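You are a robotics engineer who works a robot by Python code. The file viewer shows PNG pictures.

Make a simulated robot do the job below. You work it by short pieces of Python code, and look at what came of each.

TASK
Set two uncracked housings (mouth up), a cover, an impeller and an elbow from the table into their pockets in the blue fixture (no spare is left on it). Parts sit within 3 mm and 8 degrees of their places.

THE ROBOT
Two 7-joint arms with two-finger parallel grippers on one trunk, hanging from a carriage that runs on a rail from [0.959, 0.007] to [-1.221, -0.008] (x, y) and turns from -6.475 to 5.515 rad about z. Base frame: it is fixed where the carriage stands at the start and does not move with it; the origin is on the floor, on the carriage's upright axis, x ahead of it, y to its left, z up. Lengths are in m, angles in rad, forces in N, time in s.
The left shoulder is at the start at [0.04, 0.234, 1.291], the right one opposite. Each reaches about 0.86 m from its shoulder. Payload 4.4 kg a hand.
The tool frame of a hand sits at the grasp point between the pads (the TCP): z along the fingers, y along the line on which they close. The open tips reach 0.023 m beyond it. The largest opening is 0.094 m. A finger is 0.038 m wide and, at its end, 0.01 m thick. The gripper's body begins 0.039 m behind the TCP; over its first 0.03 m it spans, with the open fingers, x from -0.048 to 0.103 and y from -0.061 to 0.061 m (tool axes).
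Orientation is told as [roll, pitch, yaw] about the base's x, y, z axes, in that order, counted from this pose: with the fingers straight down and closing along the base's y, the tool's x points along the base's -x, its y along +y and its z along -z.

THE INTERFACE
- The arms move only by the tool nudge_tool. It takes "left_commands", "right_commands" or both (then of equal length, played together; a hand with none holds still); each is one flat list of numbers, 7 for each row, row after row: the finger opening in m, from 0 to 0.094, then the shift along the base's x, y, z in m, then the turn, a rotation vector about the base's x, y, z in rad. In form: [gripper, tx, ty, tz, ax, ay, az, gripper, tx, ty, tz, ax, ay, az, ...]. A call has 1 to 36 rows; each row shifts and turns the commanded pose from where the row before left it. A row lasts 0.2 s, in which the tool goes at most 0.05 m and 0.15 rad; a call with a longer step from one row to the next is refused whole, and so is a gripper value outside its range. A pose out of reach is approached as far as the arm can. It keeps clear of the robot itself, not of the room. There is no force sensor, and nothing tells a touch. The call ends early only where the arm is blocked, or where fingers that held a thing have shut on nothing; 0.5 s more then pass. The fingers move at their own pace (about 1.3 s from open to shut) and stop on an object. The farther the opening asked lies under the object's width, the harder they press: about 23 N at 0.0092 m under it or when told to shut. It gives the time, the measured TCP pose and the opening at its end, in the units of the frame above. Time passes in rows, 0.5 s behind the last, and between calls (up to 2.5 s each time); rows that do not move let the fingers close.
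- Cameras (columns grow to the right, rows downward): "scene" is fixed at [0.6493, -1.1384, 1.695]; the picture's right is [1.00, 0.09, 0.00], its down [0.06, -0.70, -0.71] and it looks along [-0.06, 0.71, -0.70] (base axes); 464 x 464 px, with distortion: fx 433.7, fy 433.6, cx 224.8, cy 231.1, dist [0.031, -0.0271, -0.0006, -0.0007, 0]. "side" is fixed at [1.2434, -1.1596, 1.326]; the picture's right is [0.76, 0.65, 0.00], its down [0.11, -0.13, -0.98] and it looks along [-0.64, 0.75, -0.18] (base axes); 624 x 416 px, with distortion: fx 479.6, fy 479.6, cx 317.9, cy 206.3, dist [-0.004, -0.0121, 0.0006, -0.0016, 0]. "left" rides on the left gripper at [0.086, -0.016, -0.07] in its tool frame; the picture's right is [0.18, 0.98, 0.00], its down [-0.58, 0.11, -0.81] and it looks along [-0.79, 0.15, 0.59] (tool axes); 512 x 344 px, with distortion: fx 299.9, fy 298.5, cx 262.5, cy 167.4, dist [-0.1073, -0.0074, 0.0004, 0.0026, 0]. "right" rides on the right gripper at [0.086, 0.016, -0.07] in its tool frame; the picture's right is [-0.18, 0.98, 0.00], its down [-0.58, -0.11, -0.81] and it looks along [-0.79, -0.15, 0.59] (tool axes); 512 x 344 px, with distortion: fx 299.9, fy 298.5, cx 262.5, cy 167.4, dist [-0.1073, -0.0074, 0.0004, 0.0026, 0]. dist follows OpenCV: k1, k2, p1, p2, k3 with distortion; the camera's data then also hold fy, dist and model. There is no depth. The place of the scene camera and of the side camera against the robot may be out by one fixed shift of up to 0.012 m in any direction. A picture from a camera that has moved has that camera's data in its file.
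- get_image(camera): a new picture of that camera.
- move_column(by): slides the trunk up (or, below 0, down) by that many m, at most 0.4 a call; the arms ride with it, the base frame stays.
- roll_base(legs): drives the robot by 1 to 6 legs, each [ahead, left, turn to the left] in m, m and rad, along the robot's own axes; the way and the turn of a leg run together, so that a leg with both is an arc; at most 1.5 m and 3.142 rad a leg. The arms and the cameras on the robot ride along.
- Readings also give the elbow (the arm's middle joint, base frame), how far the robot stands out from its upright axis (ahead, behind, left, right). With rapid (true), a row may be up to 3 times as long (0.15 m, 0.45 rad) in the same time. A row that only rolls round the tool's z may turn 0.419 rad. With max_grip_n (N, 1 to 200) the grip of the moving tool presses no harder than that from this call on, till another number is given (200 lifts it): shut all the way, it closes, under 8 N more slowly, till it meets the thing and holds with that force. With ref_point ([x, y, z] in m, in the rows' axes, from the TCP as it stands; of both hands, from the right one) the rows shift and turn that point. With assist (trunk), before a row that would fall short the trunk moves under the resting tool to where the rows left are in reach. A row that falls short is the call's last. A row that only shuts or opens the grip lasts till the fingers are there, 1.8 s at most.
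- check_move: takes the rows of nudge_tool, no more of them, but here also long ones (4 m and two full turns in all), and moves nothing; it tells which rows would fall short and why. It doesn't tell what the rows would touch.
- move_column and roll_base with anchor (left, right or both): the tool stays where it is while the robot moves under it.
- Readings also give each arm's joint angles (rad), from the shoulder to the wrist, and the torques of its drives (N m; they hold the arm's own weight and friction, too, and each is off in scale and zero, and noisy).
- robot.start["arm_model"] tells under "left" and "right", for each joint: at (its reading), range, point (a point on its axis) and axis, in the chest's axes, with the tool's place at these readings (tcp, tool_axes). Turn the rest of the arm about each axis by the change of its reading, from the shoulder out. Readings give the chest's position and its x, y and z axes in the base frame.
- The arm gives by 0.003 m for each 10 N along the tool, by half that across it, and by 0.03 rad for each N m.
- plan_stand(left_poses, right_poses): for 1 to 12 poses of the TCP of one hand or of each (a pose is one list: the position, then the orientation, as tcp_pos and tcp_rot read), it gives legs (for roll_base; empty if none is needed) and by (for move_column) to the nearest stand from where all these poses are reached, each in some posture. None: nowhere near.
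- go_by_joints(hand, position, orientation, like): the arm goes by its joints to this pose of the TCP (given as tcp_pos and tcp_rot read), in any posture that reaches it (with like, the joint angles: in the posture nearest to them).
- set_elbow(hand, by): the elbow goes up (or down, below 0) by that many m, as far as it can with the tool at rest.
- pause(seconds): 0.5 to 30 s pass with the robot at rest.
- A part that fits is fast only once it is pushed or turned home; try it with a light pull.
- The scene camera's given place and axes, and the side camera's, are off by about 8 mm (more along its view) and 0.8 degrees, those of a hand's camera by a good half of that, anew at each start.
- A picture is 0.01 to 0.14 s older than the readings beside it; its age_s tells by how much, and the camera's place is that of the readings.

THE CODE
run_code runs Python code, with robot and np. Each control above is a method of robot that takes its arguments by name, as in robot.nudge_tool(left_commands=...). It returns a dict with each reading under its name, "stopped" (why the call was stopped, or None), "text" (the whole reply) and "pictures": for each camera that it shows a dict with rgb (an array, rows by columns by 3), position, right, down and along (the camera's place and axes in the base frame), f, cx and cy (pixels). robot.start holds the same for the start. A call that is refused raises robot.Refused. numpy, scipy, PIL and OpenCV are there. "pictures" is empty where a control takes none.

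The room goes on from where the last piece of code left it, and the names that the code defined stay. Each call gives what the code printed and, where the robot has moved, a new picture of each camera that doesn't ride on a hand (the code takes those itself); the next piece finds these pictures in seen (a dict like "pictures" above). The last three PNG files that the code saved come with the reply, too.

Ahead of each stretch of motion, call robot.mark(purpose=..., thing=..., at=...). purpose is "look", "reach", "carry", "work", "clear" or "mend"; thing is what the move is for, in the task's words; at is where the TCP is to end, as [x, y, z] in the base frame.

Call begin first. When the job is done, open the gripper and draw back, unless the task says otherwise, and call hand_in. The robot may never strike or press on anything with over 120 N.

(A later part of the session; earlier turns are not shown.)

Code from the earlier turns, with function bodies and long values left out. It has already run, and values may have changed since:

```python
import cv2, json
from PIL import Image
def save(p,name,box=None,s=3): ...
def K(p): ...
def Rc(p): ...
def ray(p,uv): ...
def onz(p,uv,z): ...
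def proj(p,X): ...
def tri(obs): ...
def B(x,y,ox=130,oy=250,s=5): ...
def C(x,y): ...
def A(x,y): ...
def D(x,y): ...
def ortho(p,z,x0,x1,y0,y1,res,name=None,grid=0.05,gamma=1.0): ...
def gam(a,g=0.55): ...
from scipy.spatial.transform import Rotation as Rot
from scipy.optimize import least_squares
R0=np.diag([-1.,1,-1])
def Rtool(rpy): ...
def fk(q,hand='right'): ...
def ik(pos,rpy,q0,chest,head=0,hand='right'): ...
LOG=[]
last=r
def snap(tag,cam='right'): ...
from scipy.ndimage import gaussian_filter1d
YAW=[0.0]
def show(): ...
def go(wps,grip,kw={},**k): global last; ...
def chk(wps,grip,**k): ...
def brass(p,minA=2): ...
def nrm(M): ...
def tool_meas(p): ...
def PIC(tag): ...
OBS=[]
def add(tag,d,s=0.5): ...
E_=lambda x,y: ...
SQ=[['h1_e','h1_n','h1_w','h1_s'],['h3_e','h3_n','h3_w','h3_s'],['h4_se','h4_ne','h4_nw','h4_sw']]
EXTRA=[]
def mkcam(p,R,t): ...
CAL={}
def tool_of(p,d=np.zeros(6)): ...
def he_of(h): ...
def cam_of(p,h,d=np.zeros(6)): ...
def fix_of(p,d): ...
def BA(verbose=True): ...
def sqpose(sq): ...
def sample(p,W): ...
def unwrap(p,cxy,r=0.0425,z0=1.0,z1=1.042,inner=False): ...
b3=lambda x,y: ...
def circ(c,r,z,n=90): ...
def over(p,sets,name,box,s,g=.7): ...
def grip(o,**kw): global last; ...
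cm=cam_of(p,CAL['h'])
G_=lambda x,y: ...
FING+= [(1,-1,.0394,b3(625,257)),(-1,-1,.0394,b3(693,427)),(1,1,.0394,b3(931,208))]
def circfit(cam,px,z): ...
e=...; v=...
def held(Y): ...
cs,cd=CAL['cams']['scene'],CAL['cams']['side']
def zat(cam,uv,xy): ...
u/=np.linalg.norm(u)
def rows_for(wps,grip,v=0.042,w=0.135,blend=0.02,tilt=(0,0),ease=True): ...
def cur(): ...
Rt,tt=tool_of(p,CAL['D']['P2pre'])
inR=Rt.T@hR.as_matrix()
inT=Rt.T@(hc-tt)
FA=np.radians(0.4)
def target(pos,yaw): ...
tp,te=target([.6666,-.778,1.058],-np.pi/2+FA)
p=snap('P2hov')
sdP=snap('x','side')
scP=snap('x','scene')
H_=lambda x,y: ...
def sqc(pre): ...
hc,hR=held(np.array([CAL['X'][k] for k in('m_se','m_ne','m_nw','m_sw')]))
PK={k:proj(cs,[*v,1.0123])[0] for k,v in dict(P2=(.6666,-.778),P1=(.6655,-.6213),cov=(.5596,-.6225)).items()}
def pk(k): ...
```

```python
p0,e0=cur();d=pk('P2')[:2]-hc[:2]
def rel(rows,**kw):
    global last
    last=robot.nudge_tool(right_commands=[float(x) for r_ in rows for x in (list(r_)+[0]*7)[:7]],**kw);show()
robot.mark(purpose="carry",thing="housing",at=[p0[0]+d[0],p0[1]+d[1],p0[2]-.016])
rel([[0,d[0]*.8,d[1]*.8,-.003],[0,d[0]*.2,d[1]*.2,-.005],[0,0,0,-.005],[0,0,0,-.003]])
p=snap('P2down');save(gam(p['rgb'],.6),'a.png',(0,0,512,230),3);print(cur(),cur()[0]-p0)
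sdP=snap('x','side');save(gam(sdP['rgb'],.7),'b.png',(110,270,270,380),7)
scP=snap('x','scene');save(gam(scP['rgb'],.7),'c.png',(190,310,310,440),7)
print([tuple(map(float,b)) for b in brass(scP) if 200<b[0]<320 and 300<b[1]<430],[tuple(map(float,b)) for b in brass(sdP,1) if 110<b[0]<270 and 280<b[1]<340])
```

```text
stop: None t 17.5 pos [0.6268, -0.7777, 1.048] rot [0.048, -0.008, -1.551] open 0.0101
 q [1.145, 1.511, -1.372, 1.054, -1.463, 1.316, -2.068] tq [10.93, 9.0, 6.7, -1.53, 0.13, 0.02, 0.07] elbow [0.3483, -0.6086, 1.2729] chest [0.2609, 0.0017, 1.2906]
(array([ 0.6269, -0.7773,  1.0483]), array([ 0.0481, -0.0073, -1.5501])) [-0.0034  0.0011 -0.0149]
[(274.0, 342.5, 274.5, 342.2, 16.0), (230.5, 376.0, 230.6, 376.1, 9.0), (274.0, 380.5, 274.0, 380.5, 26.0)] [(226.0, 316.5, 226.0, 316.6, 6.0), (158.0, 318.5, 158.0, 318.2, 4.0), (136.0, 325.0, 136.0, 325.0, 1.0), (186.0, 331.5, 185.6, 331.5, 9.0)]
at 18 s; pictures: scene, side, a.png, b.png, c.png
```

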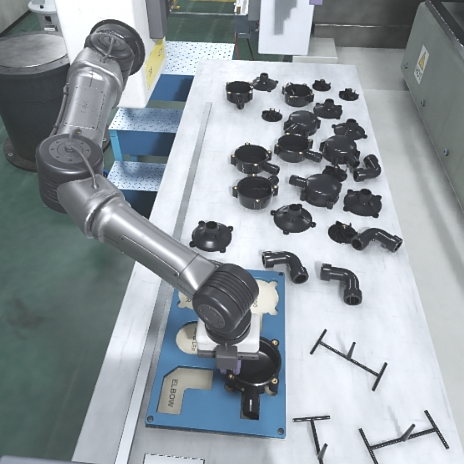

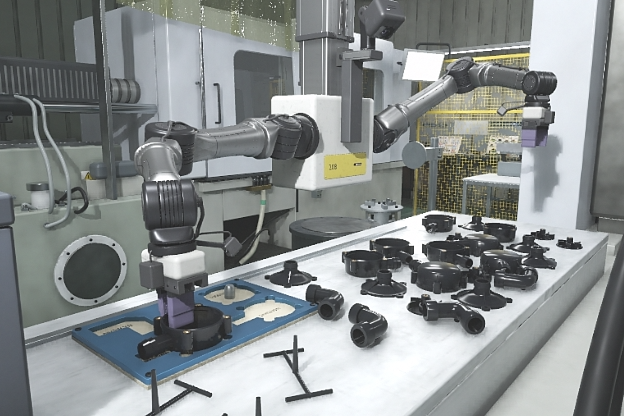

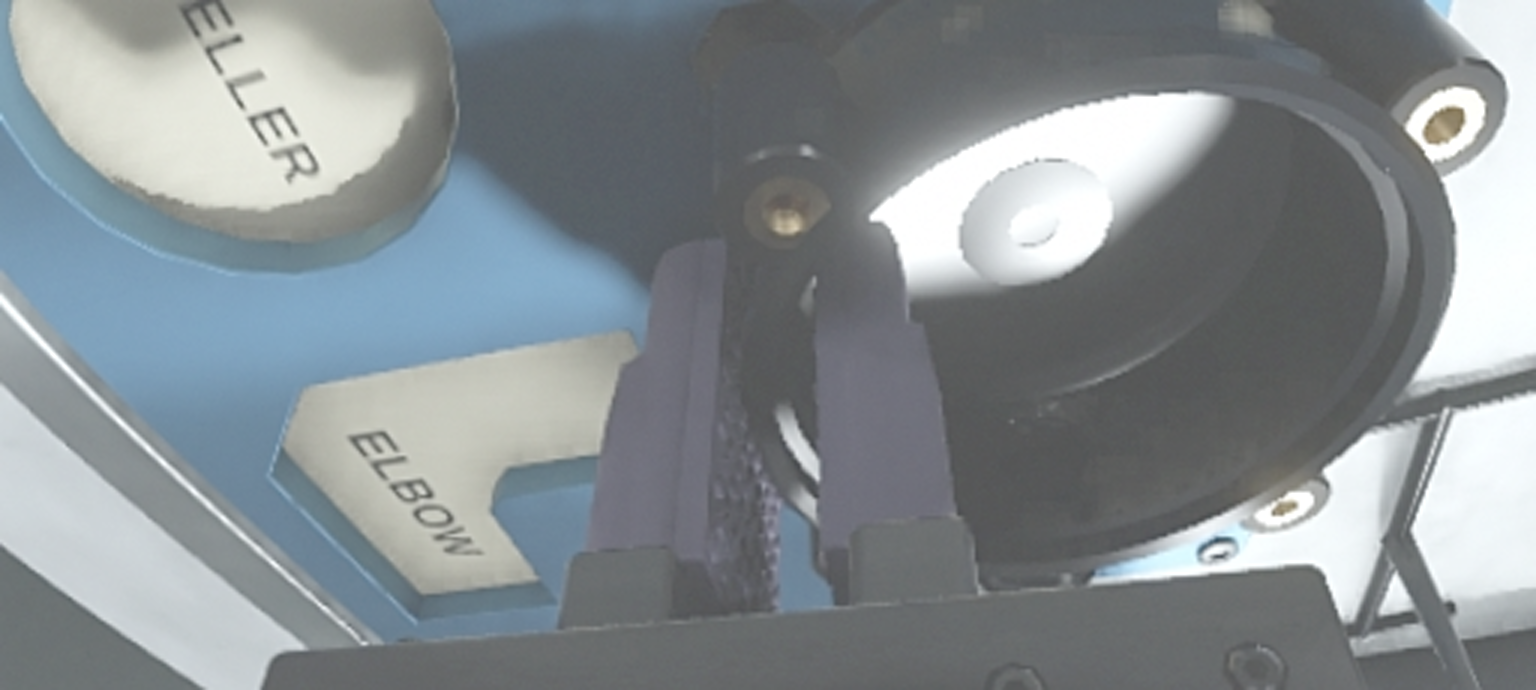

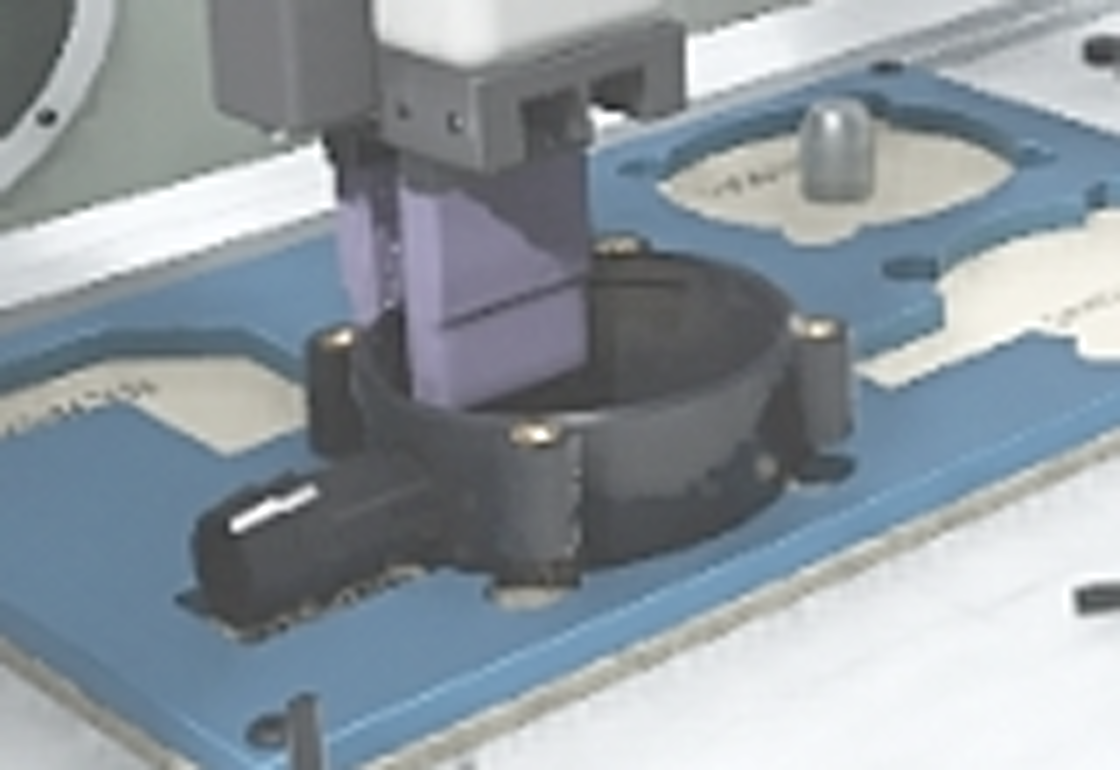

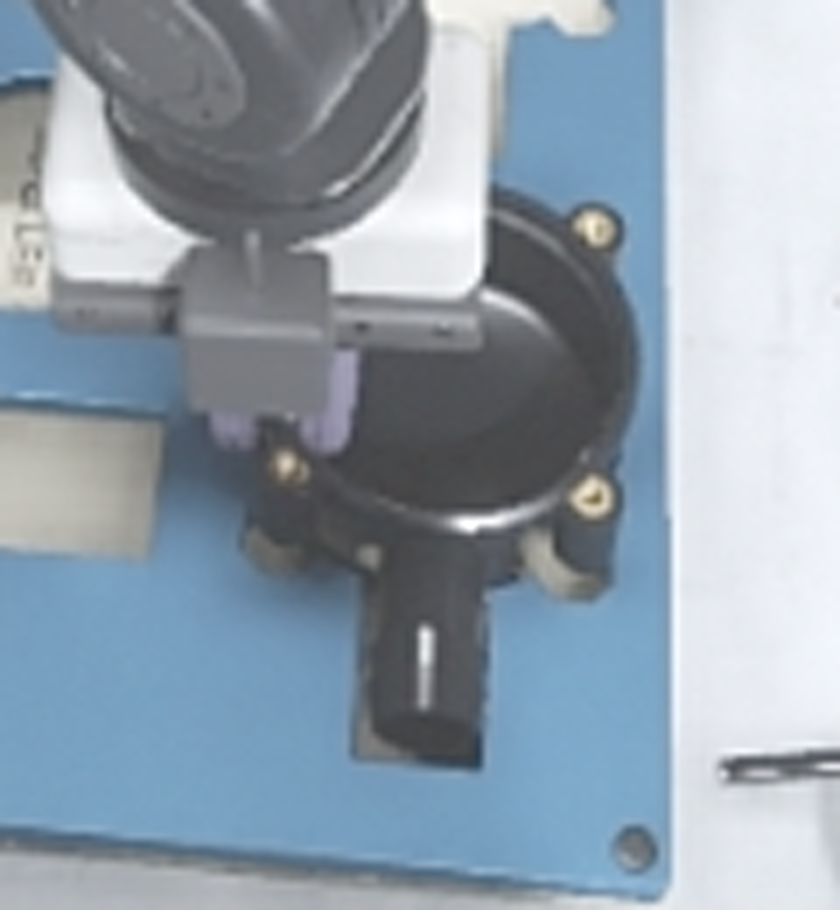

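```python
cs,cd=CAL['cams']['scene'],CAL['cams']['side']
MI=dict(se=(1,1),ne=(-1,1),nw=(-1,-1),sw=(1,-1))
def fitH(obs,x0):
    def f(x):
        R=Rot.from_euler('xyz',x[3:]).as_matrix()
        return np.concatenate([(proj(c,x[:3]+R@np.r_[MI[k],0]*.03465)[0]-uv)/s for c,k,uv,s in obs])
    s=least_squares(f,x0,x_scale=.001);print('centre',s.x[:3],'deg',np.degrees(s.x[3:]),'maxres',np.abs(s.fun).max().round(2));return s.x
cm=cam_of(p,CAL['h'])
x=fitH([(cs,'ne',(274.5,342.2),.4),(cs,'sw',(230.7,376.1),.4),(cs,'se',(274,380.5),.4),(cd,'ne',(226,316.6),.5),(cd,'sw',(158,318.1),.5),(cd,'se',(185.9,331.5),.5),(cd,'nw',H_(616,244),.5)],[.66,-.78,1.04,0,0,-1.57])
print(proj(cm,CAL['X']['s_nearR']),b3(1217,549))
d=pk('P2')[:2]-x[:2];print(d)
rel([[0,d[0]*.8,d[1]*.8,-.0025]])
p=snap('P2down2');print(cur(),cur()[0]-p0);save(gam(p['rgb'],.6),'a.png',(0,0,512,230),3)
```

```text
centre [ 0.6674 -0.7777  1.0447] deg [ -0.4497  -0.14   -89.694 ] maxres 0.51
[[407.0825 183.9476]] (405.3333333333333, 182.66666666666666)
[-0.0009 -0.0012]
stop: None t 18.0 pos [0.6266, -0.7787, 1.0484] rot [0.051, -0.003, -1.547] open 0.0101
 q [1.143, 1.51, -1.372, 1.045, -1.454, 1.314, -2.079] tq [8.64, 7.45, 4.99, -2.86, -0.19, -0.14, 0.04] elbow [0.3478, -0.6053, 1.2717] chest [0.2611, 0.0013, 1.2908]
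(array([ 0.6273, -0.7789,  1.0484]), array([ 0.0502, -0.0038, -1.547 ])) [-0.0031 -0.0005 -0.0147]
at 18 s; pictures: scene, side, a.png
```

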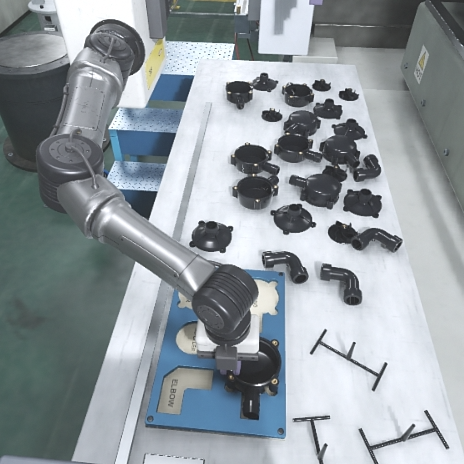

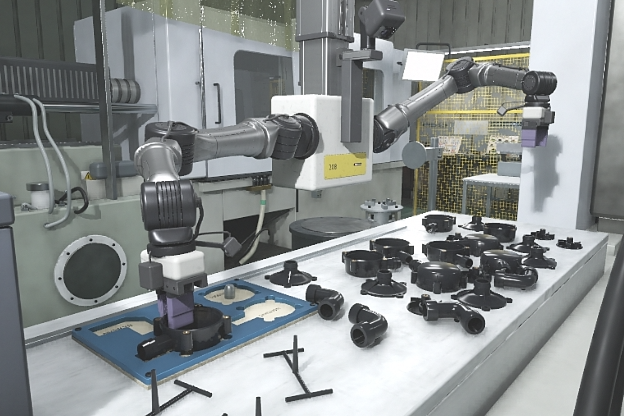

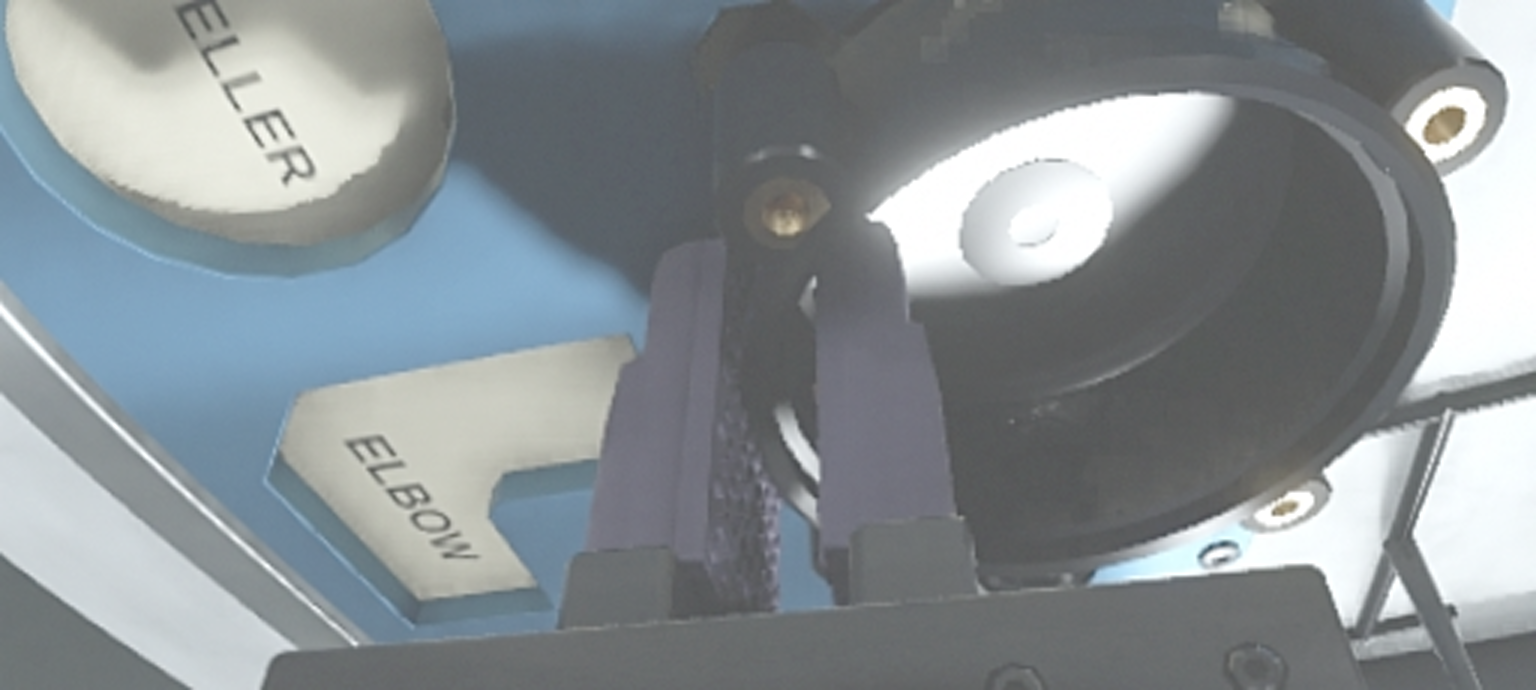

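```python
p0,e0=cur()
robot.mark(purpose="clear",thing="housing",at=[p0[0],p0[1],1.10])
grip(0.036)
wp=[[p0[0],p0[1],1.115,e0[2]],[0.69,-0.40,1.13,-1.38],[0.74,-0.065,1.105,-1.2]]
robot.mark(purpose="reach",thing="housing",at=wp[-1][:3])
go(wp,[0.036,0.036,0.036],blend=0.02)
p=snap('H3pre');save(gam(p['rgb'],.65),'a.png',(0,0,512,230),3);print(cur())
sdP=snap('x','side');save(gam(sdP['rgb'],.7),'b.png',(110,270,270,380),7)
scP=snap('x','scene');save(gam(scP['rgb'],.7),'c.png',(190,310,310,440),7)
print([tuple(map(float,b)) for b in brass(scP) if 200<b[0]<320 and 300<b[1]<430],[tuple(map(float,b)) for b in brass(sdP,1) if 110<b[0]<270 and 280<b[1]<340])
print([tuple(map(float,b)) for b in brass(p,10)])
```

```text
stop: None t 18.7 pos [0.6262, -0.78, 1.0449] rot [0.049, -0.003, -1.557] open 0.0361
 q [1.138, 1.51, -1.375, 1.044, -1.45, 1.307, -2.072] tq [10.52, 8.41, 6.72, -1.81, 0.06, 0.05, 0.05] elbow [0.3478, -0.6053, 1.2717] chest [0.261, 0.0015, 1.2905]
stop: None t 23.4 pos [0.7415, -0.0635, 1.1087] rot [-0.005, -0.01, -1.197] open 0.0361
 q [1.381, 0.457, -1.388, 1.847, -1.712, 1.719, -0.585] tq [25.15, 0.61, 7.64, 0.87, 0.0, -0.03, 0.01] elbow [0.6438, -0.3728, 1.2315] chest [0.261, 0.0015, 1.2905]
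(array([ 0.7417, -0.0632,  1.1082]), array([-0.0033, -0.0098, -1.1973]))
[(234.0, 339.5, 234.0, 339.6, 16.0), (274.0, 343.0, 274.4, 343.1, 16.0), (230.5, 377.5, 230.5, 377.4, 28.0), (274.0, 381.5, 274.0, 381.6, 25.0)] [(237.0, 293.0, 237.0, 293.0, 1.0), (225.0, 317.5, 225.0, 317.2, 4.0), (157.0, 319.0, 157.0, 319.1, 6.0), (138.0, 328.0, 138.0, 328.0, 2.0), (185.0, 332.5, 184.7, 332.4, 9.0)]
[(236.5, 50.0, 235.1, 50.8, 93.0), (67.0, 108.0, 66.8, 108.0, 85.0), (158.0, 148.5, 158.1, 148.2, 71.0), (128.0, 184.5, 128.4, 184.6, 42.0), (132.5, 206.0, 132.3, 205.9, 29.0), (37.0, 295.0, 36.9, 300.7, 1744.0)]
at 23 s; pictures: scene, side, a.png, b.png, c.png
```

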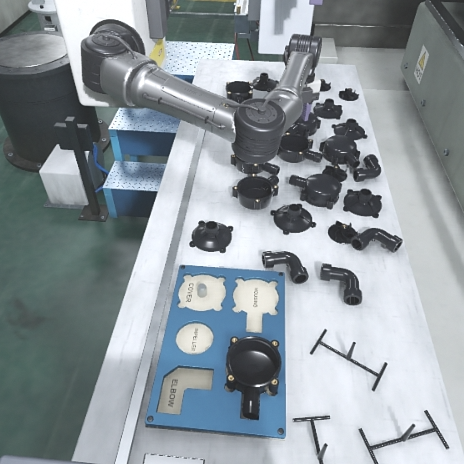

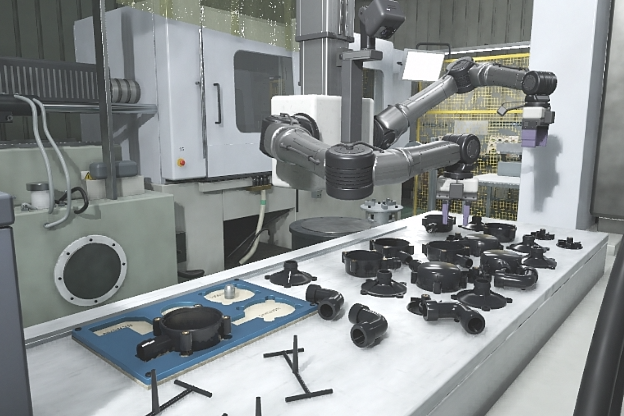

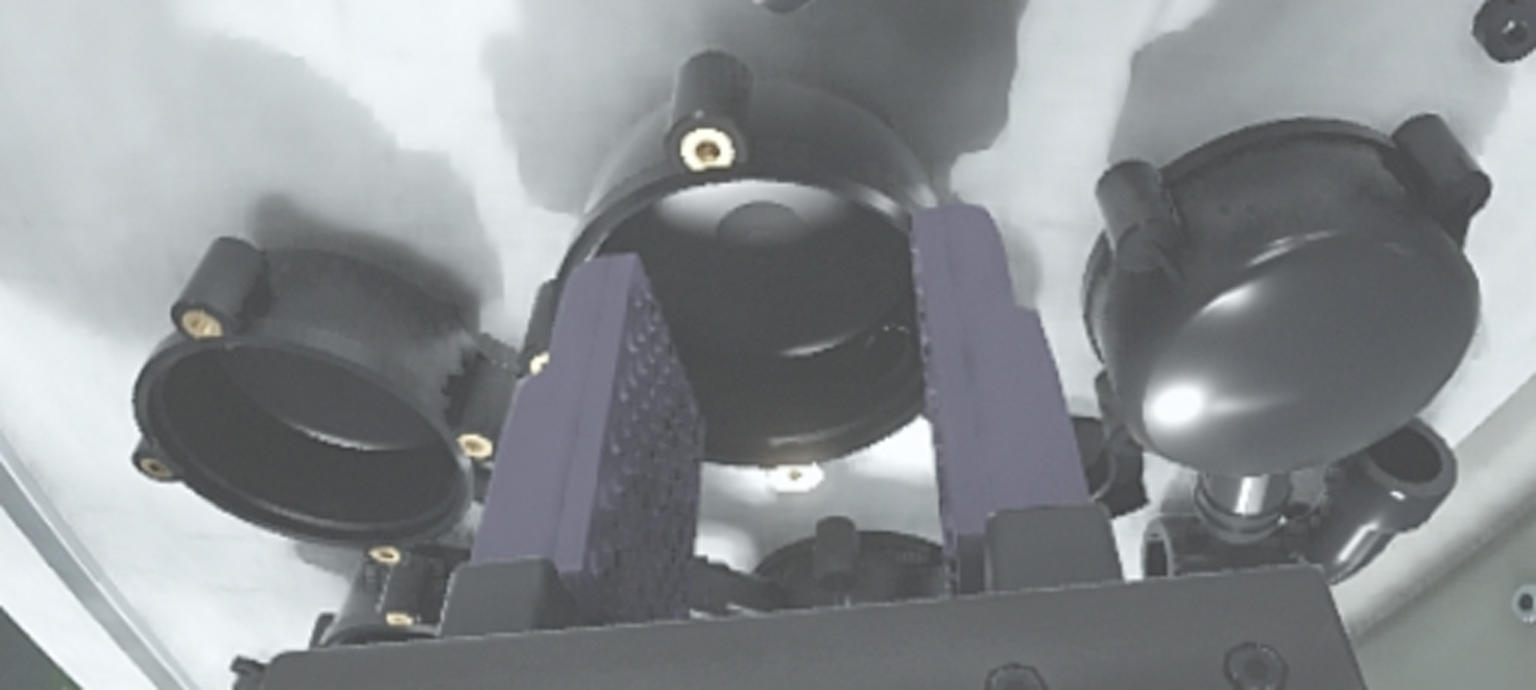

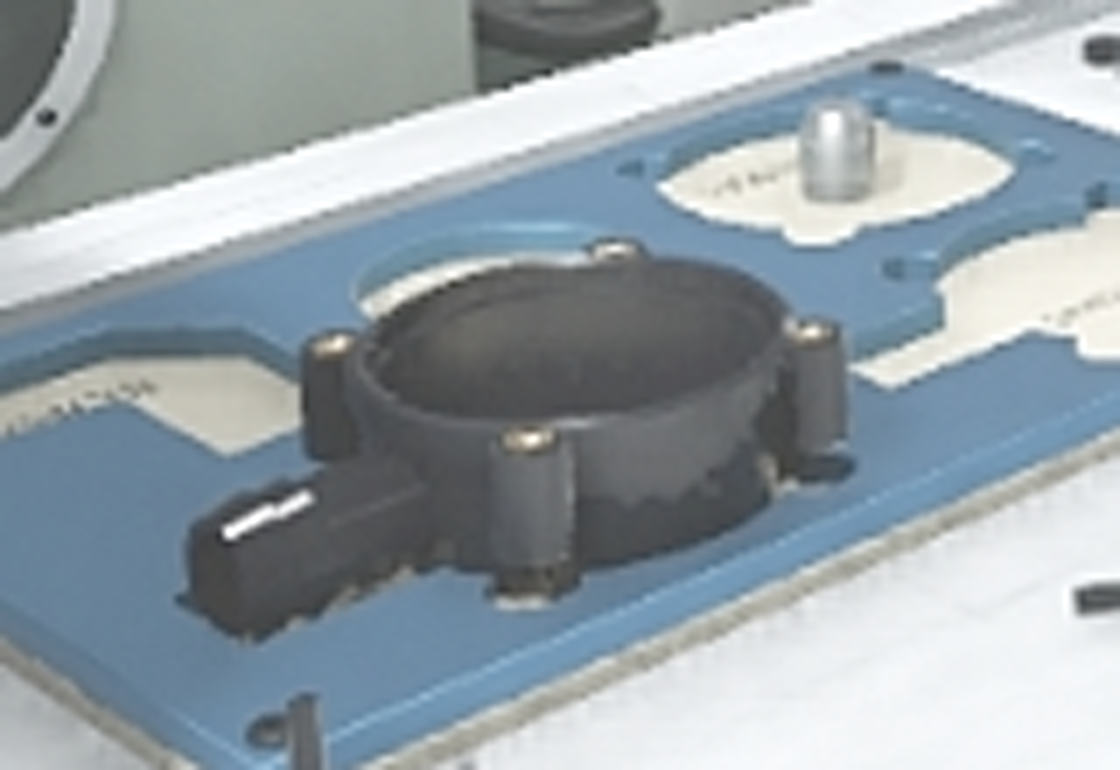

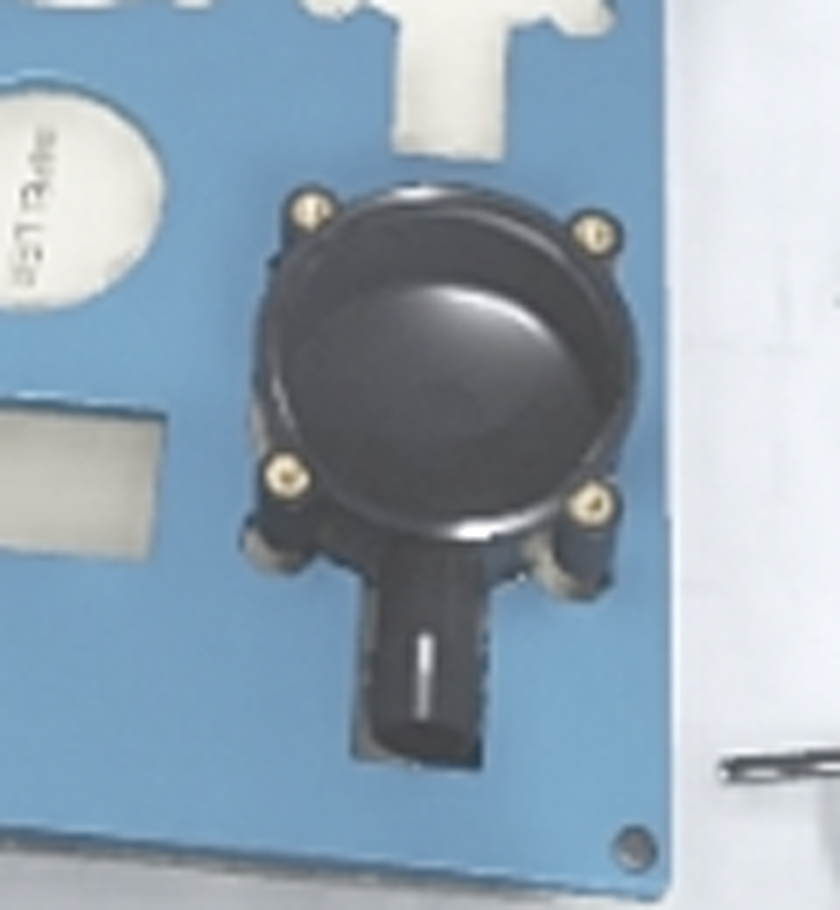

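```python
add('H3pre',dict(h3_n=b3(707,149),h3_s=b3(794,474),h2_e=(158.1,148.3),h1_n=(128.3,184.6),h1_e=(132.5,206)),0.6)
OBS[:]=[o for o in OBS if not(o[0]=='H3pre' and o[1].startswith('h1'))]
cm=cam_of(p,CAL['h'])
for k in('h3_n','h3_s','h2_e','h2_s','h1_n'):print(k,proj(cm,CAL['X'][k]))
add('H3pre',dict(h2_s=(128.3,184.6),h1_n=(132.5,206)),0.6)
add('P2down',dict(s_nearR=b3(1217,549),e1=b3(302,388),e2=b3(267,476),e3=b3(414,622),e6=b3(629,330)),0.7)
BA();cs,cd=CAL['cams']['scene'],CAL['cams']['side']
x=fitH([(cs,'nw',(234,339.6),.4),(cs,'ne',(274.4,343.1),.4),(cs,'sw',(230.5,377.4),.4),(cs,'se',(274,381.6),.4),(cd,'ne',(225.3,317.1),.5),(cd,'sw',(157,318.9),.5),(cd,'se',(184.9,332.4),.5),(cd,'nw',H_(611,249),.5)],[.66,-.78,1.04,0,0,-1.57]);print('pocket',pk('P2'))
c3,a3=sqpose(SQ[1]);print(c3,a3);a3=np.radians(a3)
g=c3[:2]+0.039*np.array([np.sin(a3),-np.cos(a3)]);print(g)
save(gam(p['rgb'],.6),'b.png',(180,5,330,110),7)
robot.mark(purpose="reach",thing="housing",at=[g[0],g[1],1.040])
go([[g[0],g[1],1.088,a3],[g[0],g[1],1.040,a3]],0.036,blend=0.012,v=0.03)
p=snap('H3at');save(gam(p['rgb'],.6),'a.png',(0,0,512,230),3);print(cur())
```

```text
h3_n [[235.8116  48.8976]]
h3_s [[264.6551 157.6437]]
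h2_e [[157.9245 147.8347]]
h2_s [[127.8851 184.775 ]]
h1_n [[132.4979 205.9645]]
cost 34.48135282122361 n 379 187
he [ 0.0029 -0.0005 -0.005   0.0015  0.0019  0.0044] +- [0.0005 0.0003 0.0008 0.0018 0.0016 0.0015]
scene [ 0.0048 -0.0072  0.0045 -0.005   0.0046  0.0089] side [-0.0039 -0.0026  0.0026 -0.0021 -0.      0.0061] misc [0.0177 0.023  0.049  1.0376] [0.0003 0.0007 0.0002 0.0009]
scene rms 0.2 max 0.72 h4_se 
side rms 0.32 max 0.85 e3 
H3pre rms 0.11 max 0.15 h2_e [-0.      0.0001  0.0001 -0.0001  0.     -0.0001]
H4at rms 0.29 max 0.44 h4_se [-0.0002 -0.     -0.0001  0.0001 -0.     -0.0001]
H4pre rms 0.19 max 0.28 h4_se [ 0.0006  0.0002  0.0002 -0.0001 -0.0006  0.0002]
H4side rms 0.26 max 0.43 h4_ne [ 0.     -0.0002 -0.0001 -0.0003  0.0001  0.0001]
P2down rms 0.34 max 1.02 e3 [ 0.0008 -0.0005  0.0001 -0.0002 -0.0005  0.0005]
P2hov rms 0.3 max 0.83 e3 [-0.0003  0.0007 -0.0004  0.0002  0.0001 -0.0004]
P2pre rms 0.36 max 0.63 k_ne [-0.0002  0.0003  0.0003 -0.0002  0.0006 -0.0004]
rolled rms 0.26 max 0.75 c2 [-0.0003 -0.0004 -0.0002 -0.001   0.0008  0.0001]
start rms 0.29 max 0.57 h1_e [-0.0002  0.0001  0.0001  0.0005  0.0001  0.0003]
centre [ 0.667  -0.779   1.0439] deg [ -0.2039   0.047  -89.702 ] maxres 0.33
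pocket [ 0.6661 -0.7787  1.0125]
[ 0.743  -0.1126  1.0376] -24.693264252731755
[ 0.7267 -0.148 ]
stop: None t 25.7 pos [0.7248, -0.149, 1.0357] rot [0.001, 0.005, -0.427] open 0.0361
 q [1.274, 0.695, -1.466, 1.962, -1.81, 1.576, -1.461] tq [23.11, 1.47, 7.72, 1.87, 0.04, -0.08, 0.07] elbow [0.5961, -0.4471, 1.2043] chest [0.2609, 0.0016, 1.2905]
(array([ 0.7248, -0.149 ,  1.0358]), array([ 0.0009,  0.0042, -0.4274]))
at 26 s; pictures: scene, side, b.png, a.png
```

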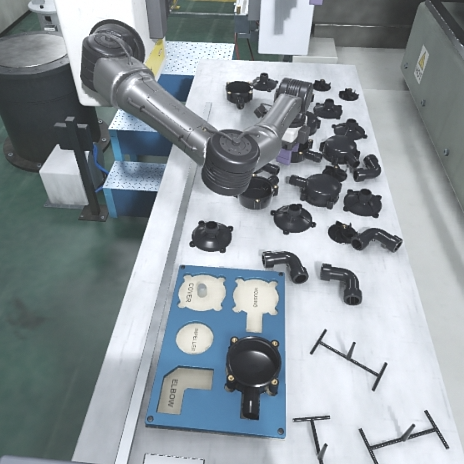

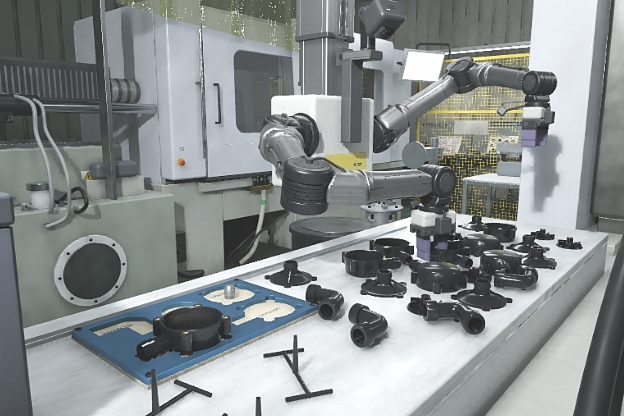

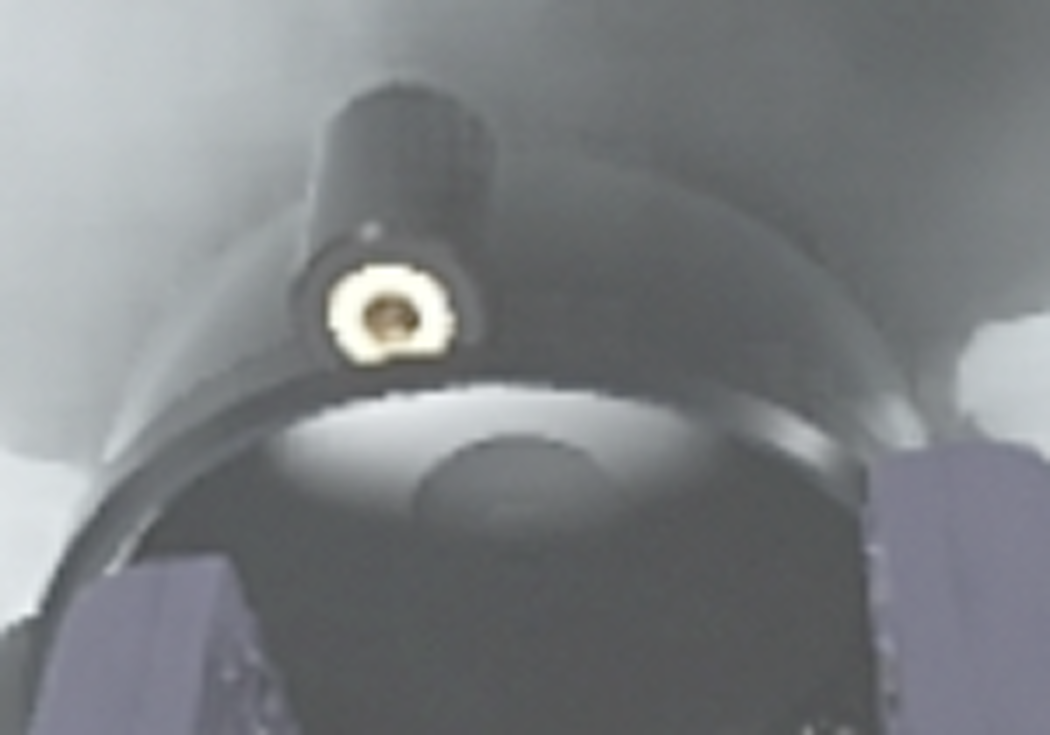

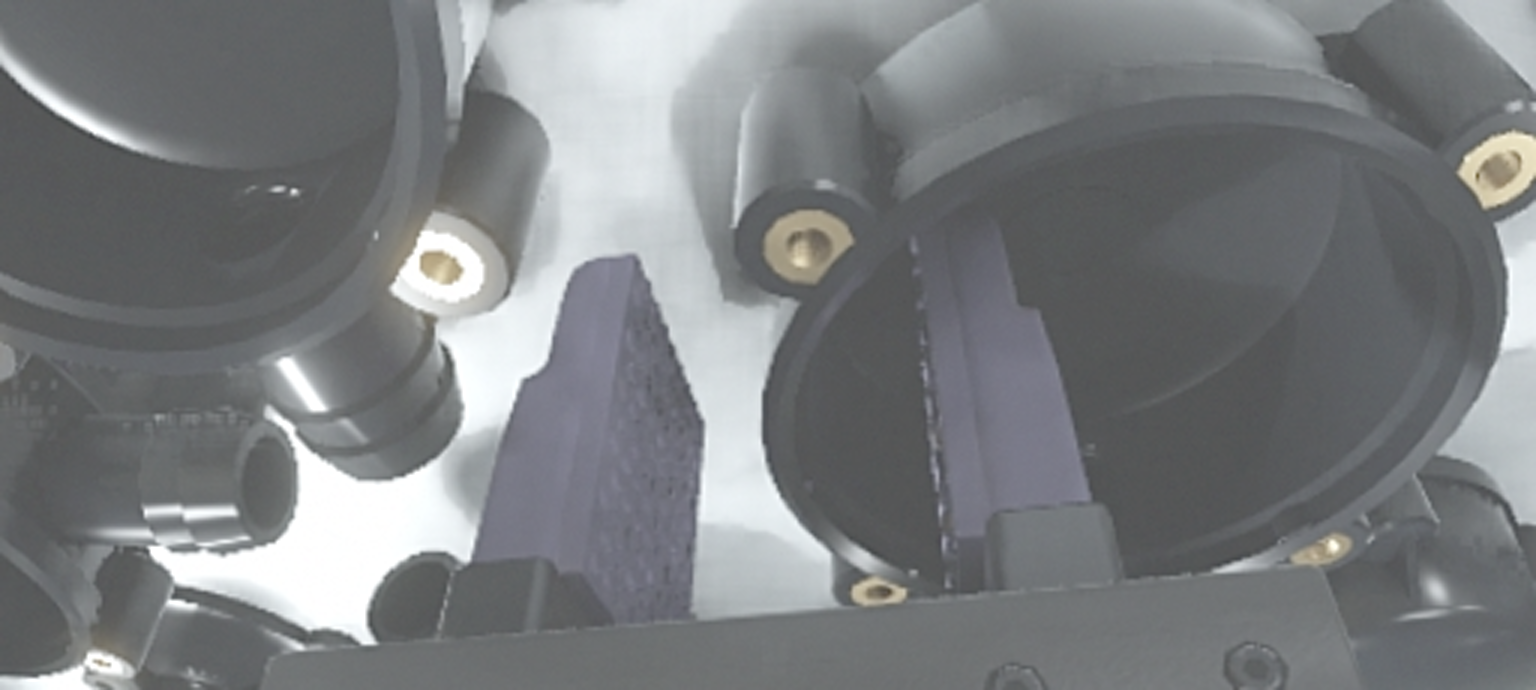

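```python
grip(0.0)
p0,e0=cur();YAW[0]=-1.5
tp,te=target([*pk('P1')[:2],1.064],-np.pi/2+FA);tp[2]-=0.0065;YAW[0]=e0[2];print(tp,te)
wp=[[p0[0],p0[1],1.125,e0[2]],[tp[0]+.01,tp[1]+.04,1.125,te[2]+.05],[tp[0],tp[1],1.10,te[2]],[*tp,te[2]]]
if 0.007<last['right_opening']<0.014:
    robot.mark(purpose="carry",thing="housing",at=[tp[0],tp[1],1.042])
    go(wp,0.0,blend=0.016,tilt=te[:2],v=0.04)
    p=snap('P1hov');save(gam(p['rgb'],.65),'a.png',(0,0,512,230),3);print(cur())
    sdP=snap('x','side');save(gam(sdP['rgb'],.7),'b.png',(190,250,350,350),7)
    scP=snap('x','scene');save(gam(scP['rgb'],.7),'c.png',(195,230,315,350),7)
    print([tuple(map(float,b)) for b in brass(scP) if 200<b[0]<320 and 230<b[1]<330],[tuple(map(float,b)) for b in brass(sdP,1) if 210<b[0]<330 and 260<b[1]<315])
```

```text
stop: None t 26.6 pos [0.7252, -0.1495, 1.0366] rot [0.005, 0.002, -0.428] open 0.0105
 q [1.274, 0.696, -1.463, 1.962, -1.808, 1.574, -1.463] tq [21.45, 1.65, 7.08, 1.93, 0.02, 0.1, 0.05] elbow [0.5948, -0.4487, 1.2051] chest [0.261, 0.0015, 1.2905]
[ 0.626  -0.6218  1.0611] [ 0.0468 -0.0057 -1.5482]
stop: None t 30.6 pos [0.6284, -0.622, 1.0621] rot [0.045, -0.003, -1.547] open 0.0101
 q [1.136, 1.649, -1.356, 1.705, -1.571, 1.304, -1.538] tq [9.49, 8.01, 8.19, -0.76, 0.11, -0.03, 0.05] elbow [0.3046, -0.6084, 1.2953] chest [0.2615, 0.0028, 1.29]
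(array([ 0.6283, -0.622 ,  1.0618]), array([ 0.0457, -0.0042, -1.5471]))
[(277.0, 265.5, 277.4, 265.4, 5.0), (239.5, 292.0, 239.5, 292.0, 2.0), (277.5, 294.5, 277.6, 294.5, 12.0)] [(269.5, 289.0, 269.5, 289.0, 2.0), (211.0, 296.0, 211.2, 296.3, 6.0), (216.5, 298.5, 216.3, 298.3, 3.0), (221.5, 298.5, 221.5, 298.5, 4.0)]
at 31 s; pictures: scene, side, a.png, b.png, c.png
```

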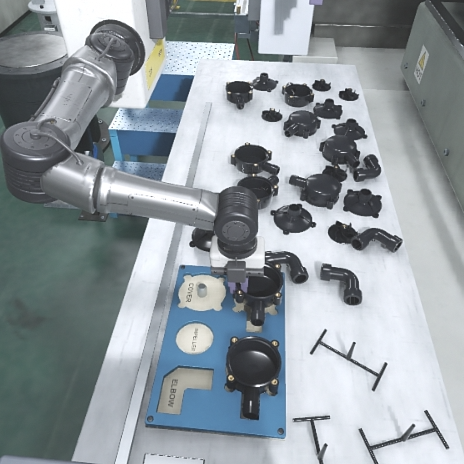

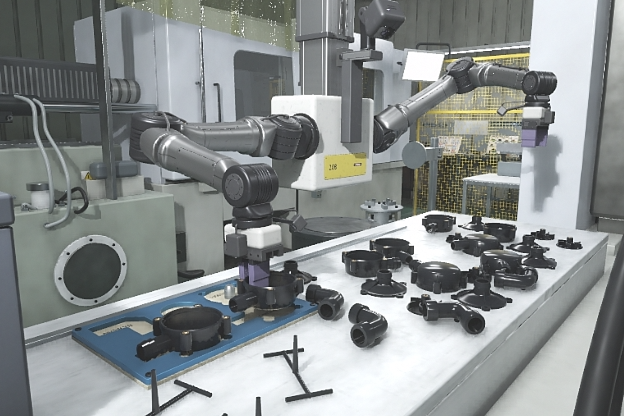

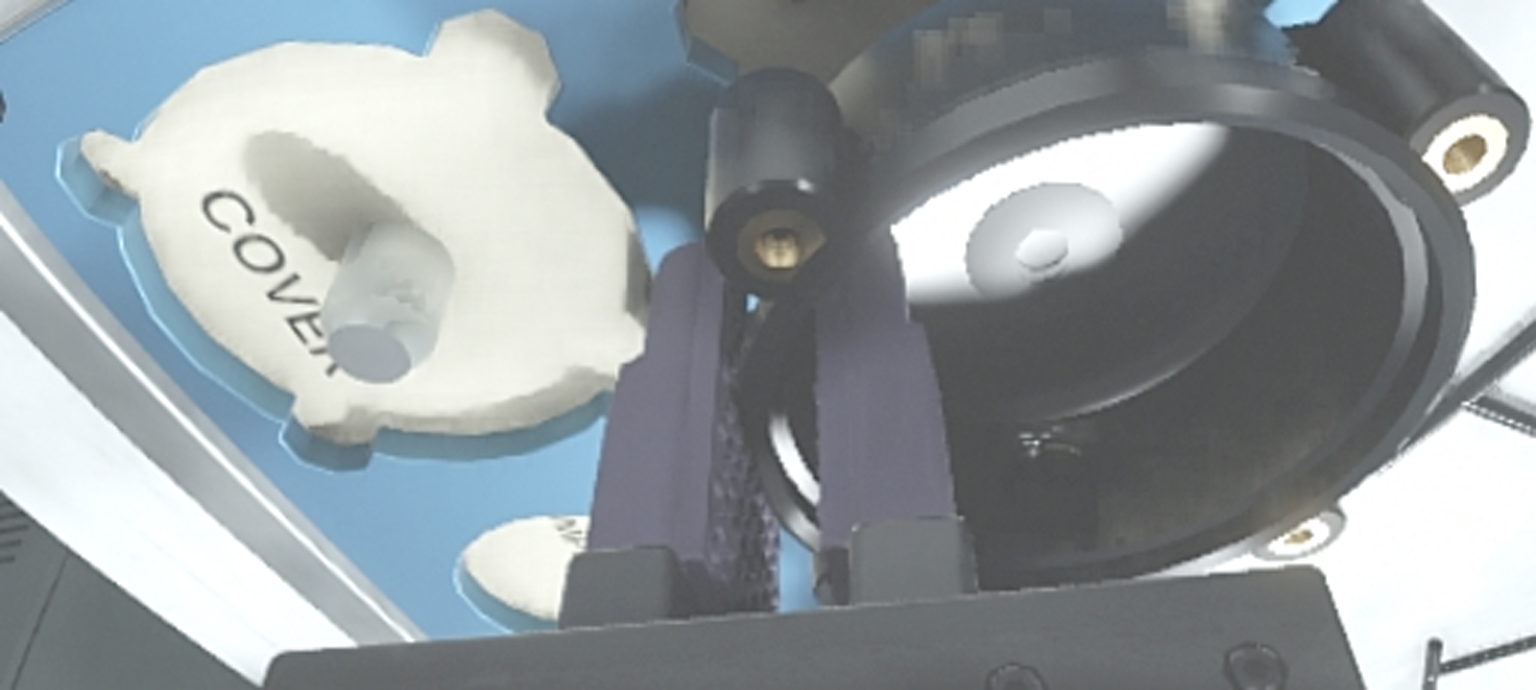

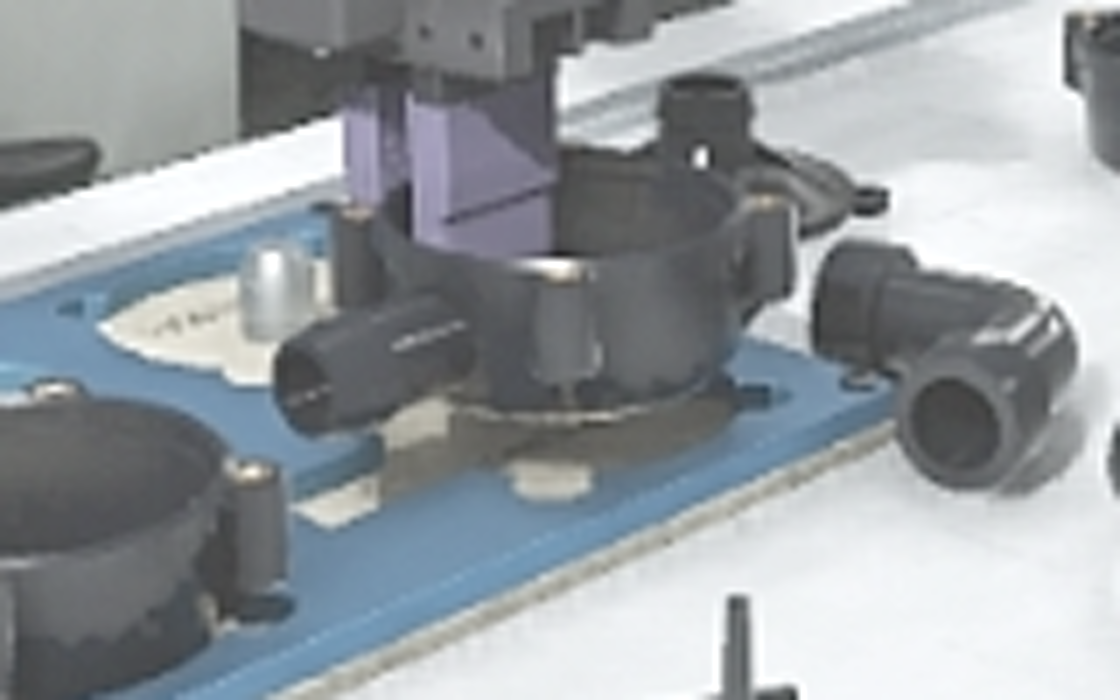

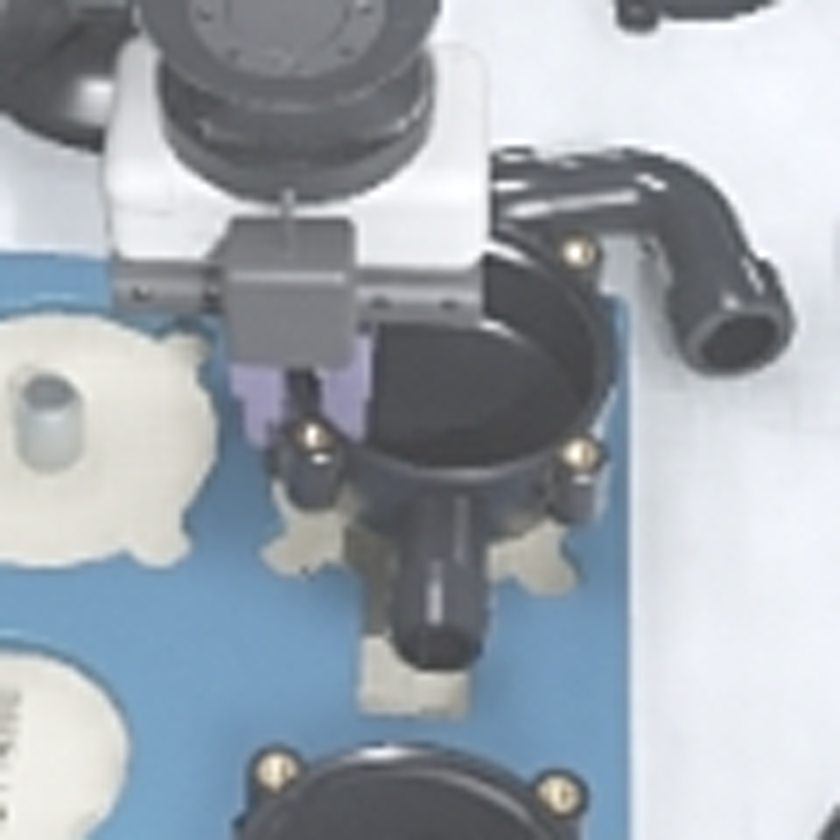

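```python
I_=lambda x,y:B(x,y,190,250,7);J_=lambda x,y:B(x,y,195,230,7)
add('H3at',dict(h3_w=b3(808,246),h3_n=b3(1499,169),h3_s=b3(878,592),h3_e=b3(1321,547),h2_e=b3(440,267),h1_e=b3(103,662)),1.0)
add('P1hov',dict(n_nw=b3(779,246),n_ne=b3(1465,154),n_se=b3(1299,536)),1.0)
add('P1hov',dict(pin=b3(370,353)),0.6)
add('scene',dict(n_ne=J_(577,251),n_sw=J_(313,434),n_se=J_(580,453),pin=J_(47,391)),0.4)
add('side',dict(n_ne=I_(763,202),n_se=I_(561,270),n_sw=I_(357,214),pin=I_(274,246)),0.5)
EXTRA.append(sqc('n_'));CAL['X']['n_nw']=np.array([.633,-.588,1.064])
BA();cs,cd=CAL['cams']['scene'],CAL['cams']['side']
hc,hR=held(np.array([CAL['X'][k] for k in('n_se','n_ne','n_nw','n_sw')]));print(hc,hR.as_euler('xyz',degrees=True));print(pk('P1'),pk('cov'),CAL['X']['pin'])
o1=ortho(CAL['cams']['P1hov'],1.0125,0.49,0.66,-0.72,-0.55,0.00025);o2=ortho(cs,1.0125,0.49,0.66,-0.72,-0.55,0.00025)
Image.fromarray(np.hstack([o1,cv2.addWeighted(o1,.5,o2,.5,0)])).save('a.png')
```

```text
cost 42.26347382276511 n 434 214
he [ 0.0032 -0.0004 -0.0052  0.0014  0.0021  0.0045] +- [0.0004 0.0003 0.0008 0.0016 0.0015 0.0014]
scene [ 0.0041 -0.0072  0.0041 -0.0051  0.0039  0.009 ] side [-0.0045 -0.0029  0.0025 -0.002  -0.0007  0.006 ] misc [0.0177 0.023  0.049  1.0374] [0.0003 0.0007 0.0001 0.0009]
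scene rms 0.21 max 0.71 h4_se 
side rms 0.32 max 0.91 e3 
H3at rms 0.49 max 1.05 h1_e [-0.0005 -0.0004  0.0007 -0.0004 -0.0001 -0.0002]
H3pre rms 0.15 max 0.23 h2_e [ 0.0002  0.0002 -0.0001  0.0002 -0.0001 -0.    ]
H4at rms 0.29 max 0.52 h4_sw [-0.0003 -0.     -0.0002  0.0001  0.     -0.0001]
H4pre rms 0.19 max 0.25 h4_se [ 0.0007  0.0003  0.0001  0.     -0.0006  0.0003]
H4side rms 0.29 max 0.48 h4_ne [ 0.     -0.0002 -0.0002 -0.0003  0.0002  0.0001]
P1hov rms 0.35 max 0.6 n_se [ 0.0004  0.0004  0.0004 -0.0001  0.      0.0002]
P2down rms 0.36 max 1.07 e3 [ 0.0007 -0.0006  0.     -0.0002 -0.0005  0.0005]
P2hov rms 0.27 max 0.83 e3 [-0.0004  0.0005 -0.0006  0.0002  0.0001 -0.0004]
P2pre rms 0.34 max 0.54 e3 [-0.0003  0.0001  0.0002 -0.0002  0.0006 -0.0004]
rolled rms 0.26 max 0.71 c2 [-0.0002 -0.0004 -0.0002 -0.0009  0.0006  0.0001]
start rms 0.27 max 0.5 c1 [-0.0002  0.0001  0.      0.0005  0.0002  0.0002]
[ 0.6677 -0.6218  1.0638] [  0.423   -0.2042 -88.8197]
[ 0.665  -0.622   1.0125] [ 0.5591 -0.623   1.0125] [ 0.5582 -0.6219  1.028 ]
at 31 s; pictures: a.png
```

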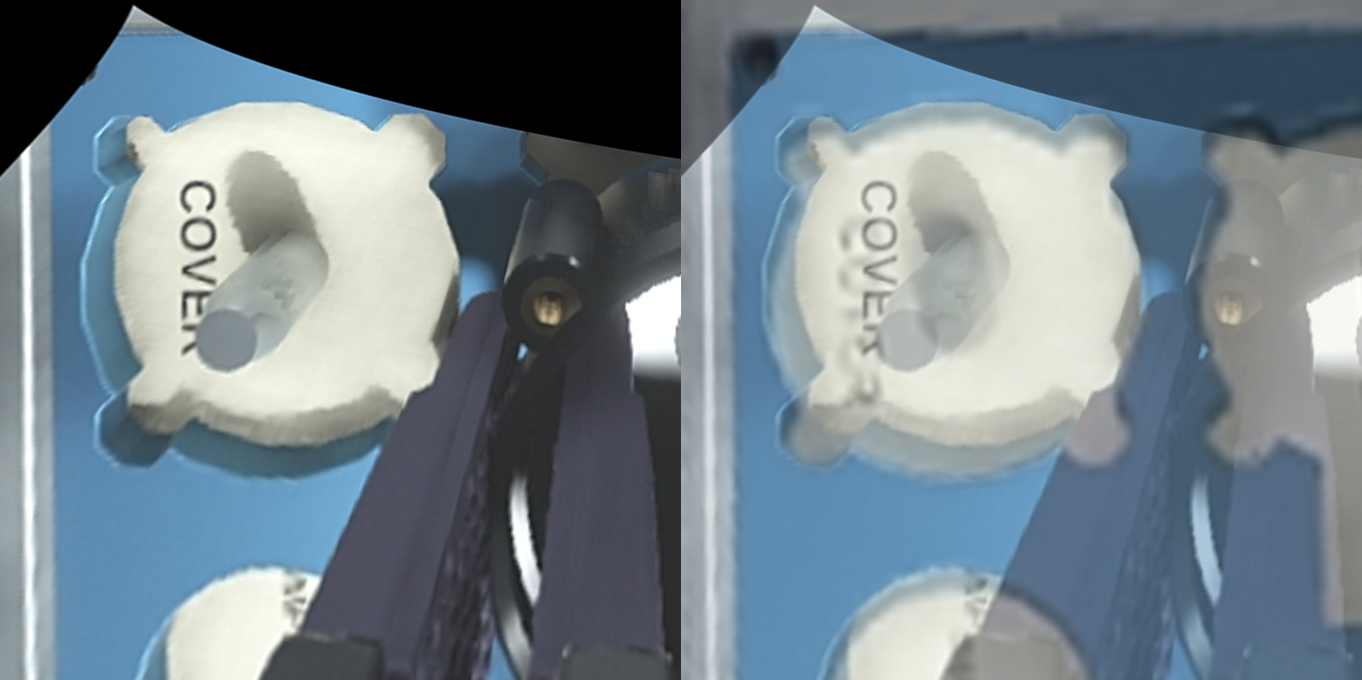

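```python
p0,e0=cur();d=np.array([-.0032,.0002])
robot.mark(purpose="carry",thing="housing",at=[p0[0]+d[0],p0[1]+d[1],p0[2]-.021])
rel([[0,d[0]*.7,d[1]*.7,-.005,0,0,-.009],[0,d[0]*.3,d[1]*.3,-.007,0,0,-.004],[0,0,0,-.006],[0,0,0,-.0038]])
p=snap('P1down');print(cur(),cur()[0]-p0)
sdP=snap('x','side');save(gam(sdP['rgb'],.7),'b.png',(190,250,350,350),7)
scP=snap('x','scene');save(gam(scP['rgb'],.7),'c.png',(195,230,315,350),7)
print([tuple(map(float,b)) for b in brass(scP) if 200<b[0]<320 and 230<b[1]<330],[tuple(map(float,b)) for b in brass(sdP,1) if 210<b[0]<330 and 260<b[1]<315])
ortho(cs,1.003,0.49,0.63,-0.53,-0.39,0.0002,'a.png',grid=0.02,gamma=.7)
```

```text
stop: None t 31.7 pos [0.6237, -0.6211, 1.043] rot [0.048, 0.001, -1.556] open 0.0101
 q [1.103, 1.653, -1.386, 1.709, -1.574, 1.241, -1.527] tq [5.55, 7.67, 5.86, -1.7, -0.1, -0.06, 0.05] elbow [0.3012, -0.6065, 1.2964] chest [0.2618, 0.0025, 1.2902]
(array([ 0.6236, -0.6207,  1.0434]), array([ 0.0484, -0.0005, -1.5563])) [-0.0047  0.0013 -0.0184]
[(274.5, 271.5, 274.3, 271.7, 3.0), (236.0, 298.0, 236.0, 297.7, 7.0), (273.5, 300.5, 273.7, 300.4, 13.0)] [(219.0, 292.0, 219.0, 292.0, 1.0), (215.5, 295.5, 215.3, 295.3, 3.0), (222.0, 299.0, 222.0, 299.0, 1.0), (267.5, 299.5, 267.3, 299.4, 7.0)]
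at 32 s; pictures: scene, side, b.png, c.png, a.png
```

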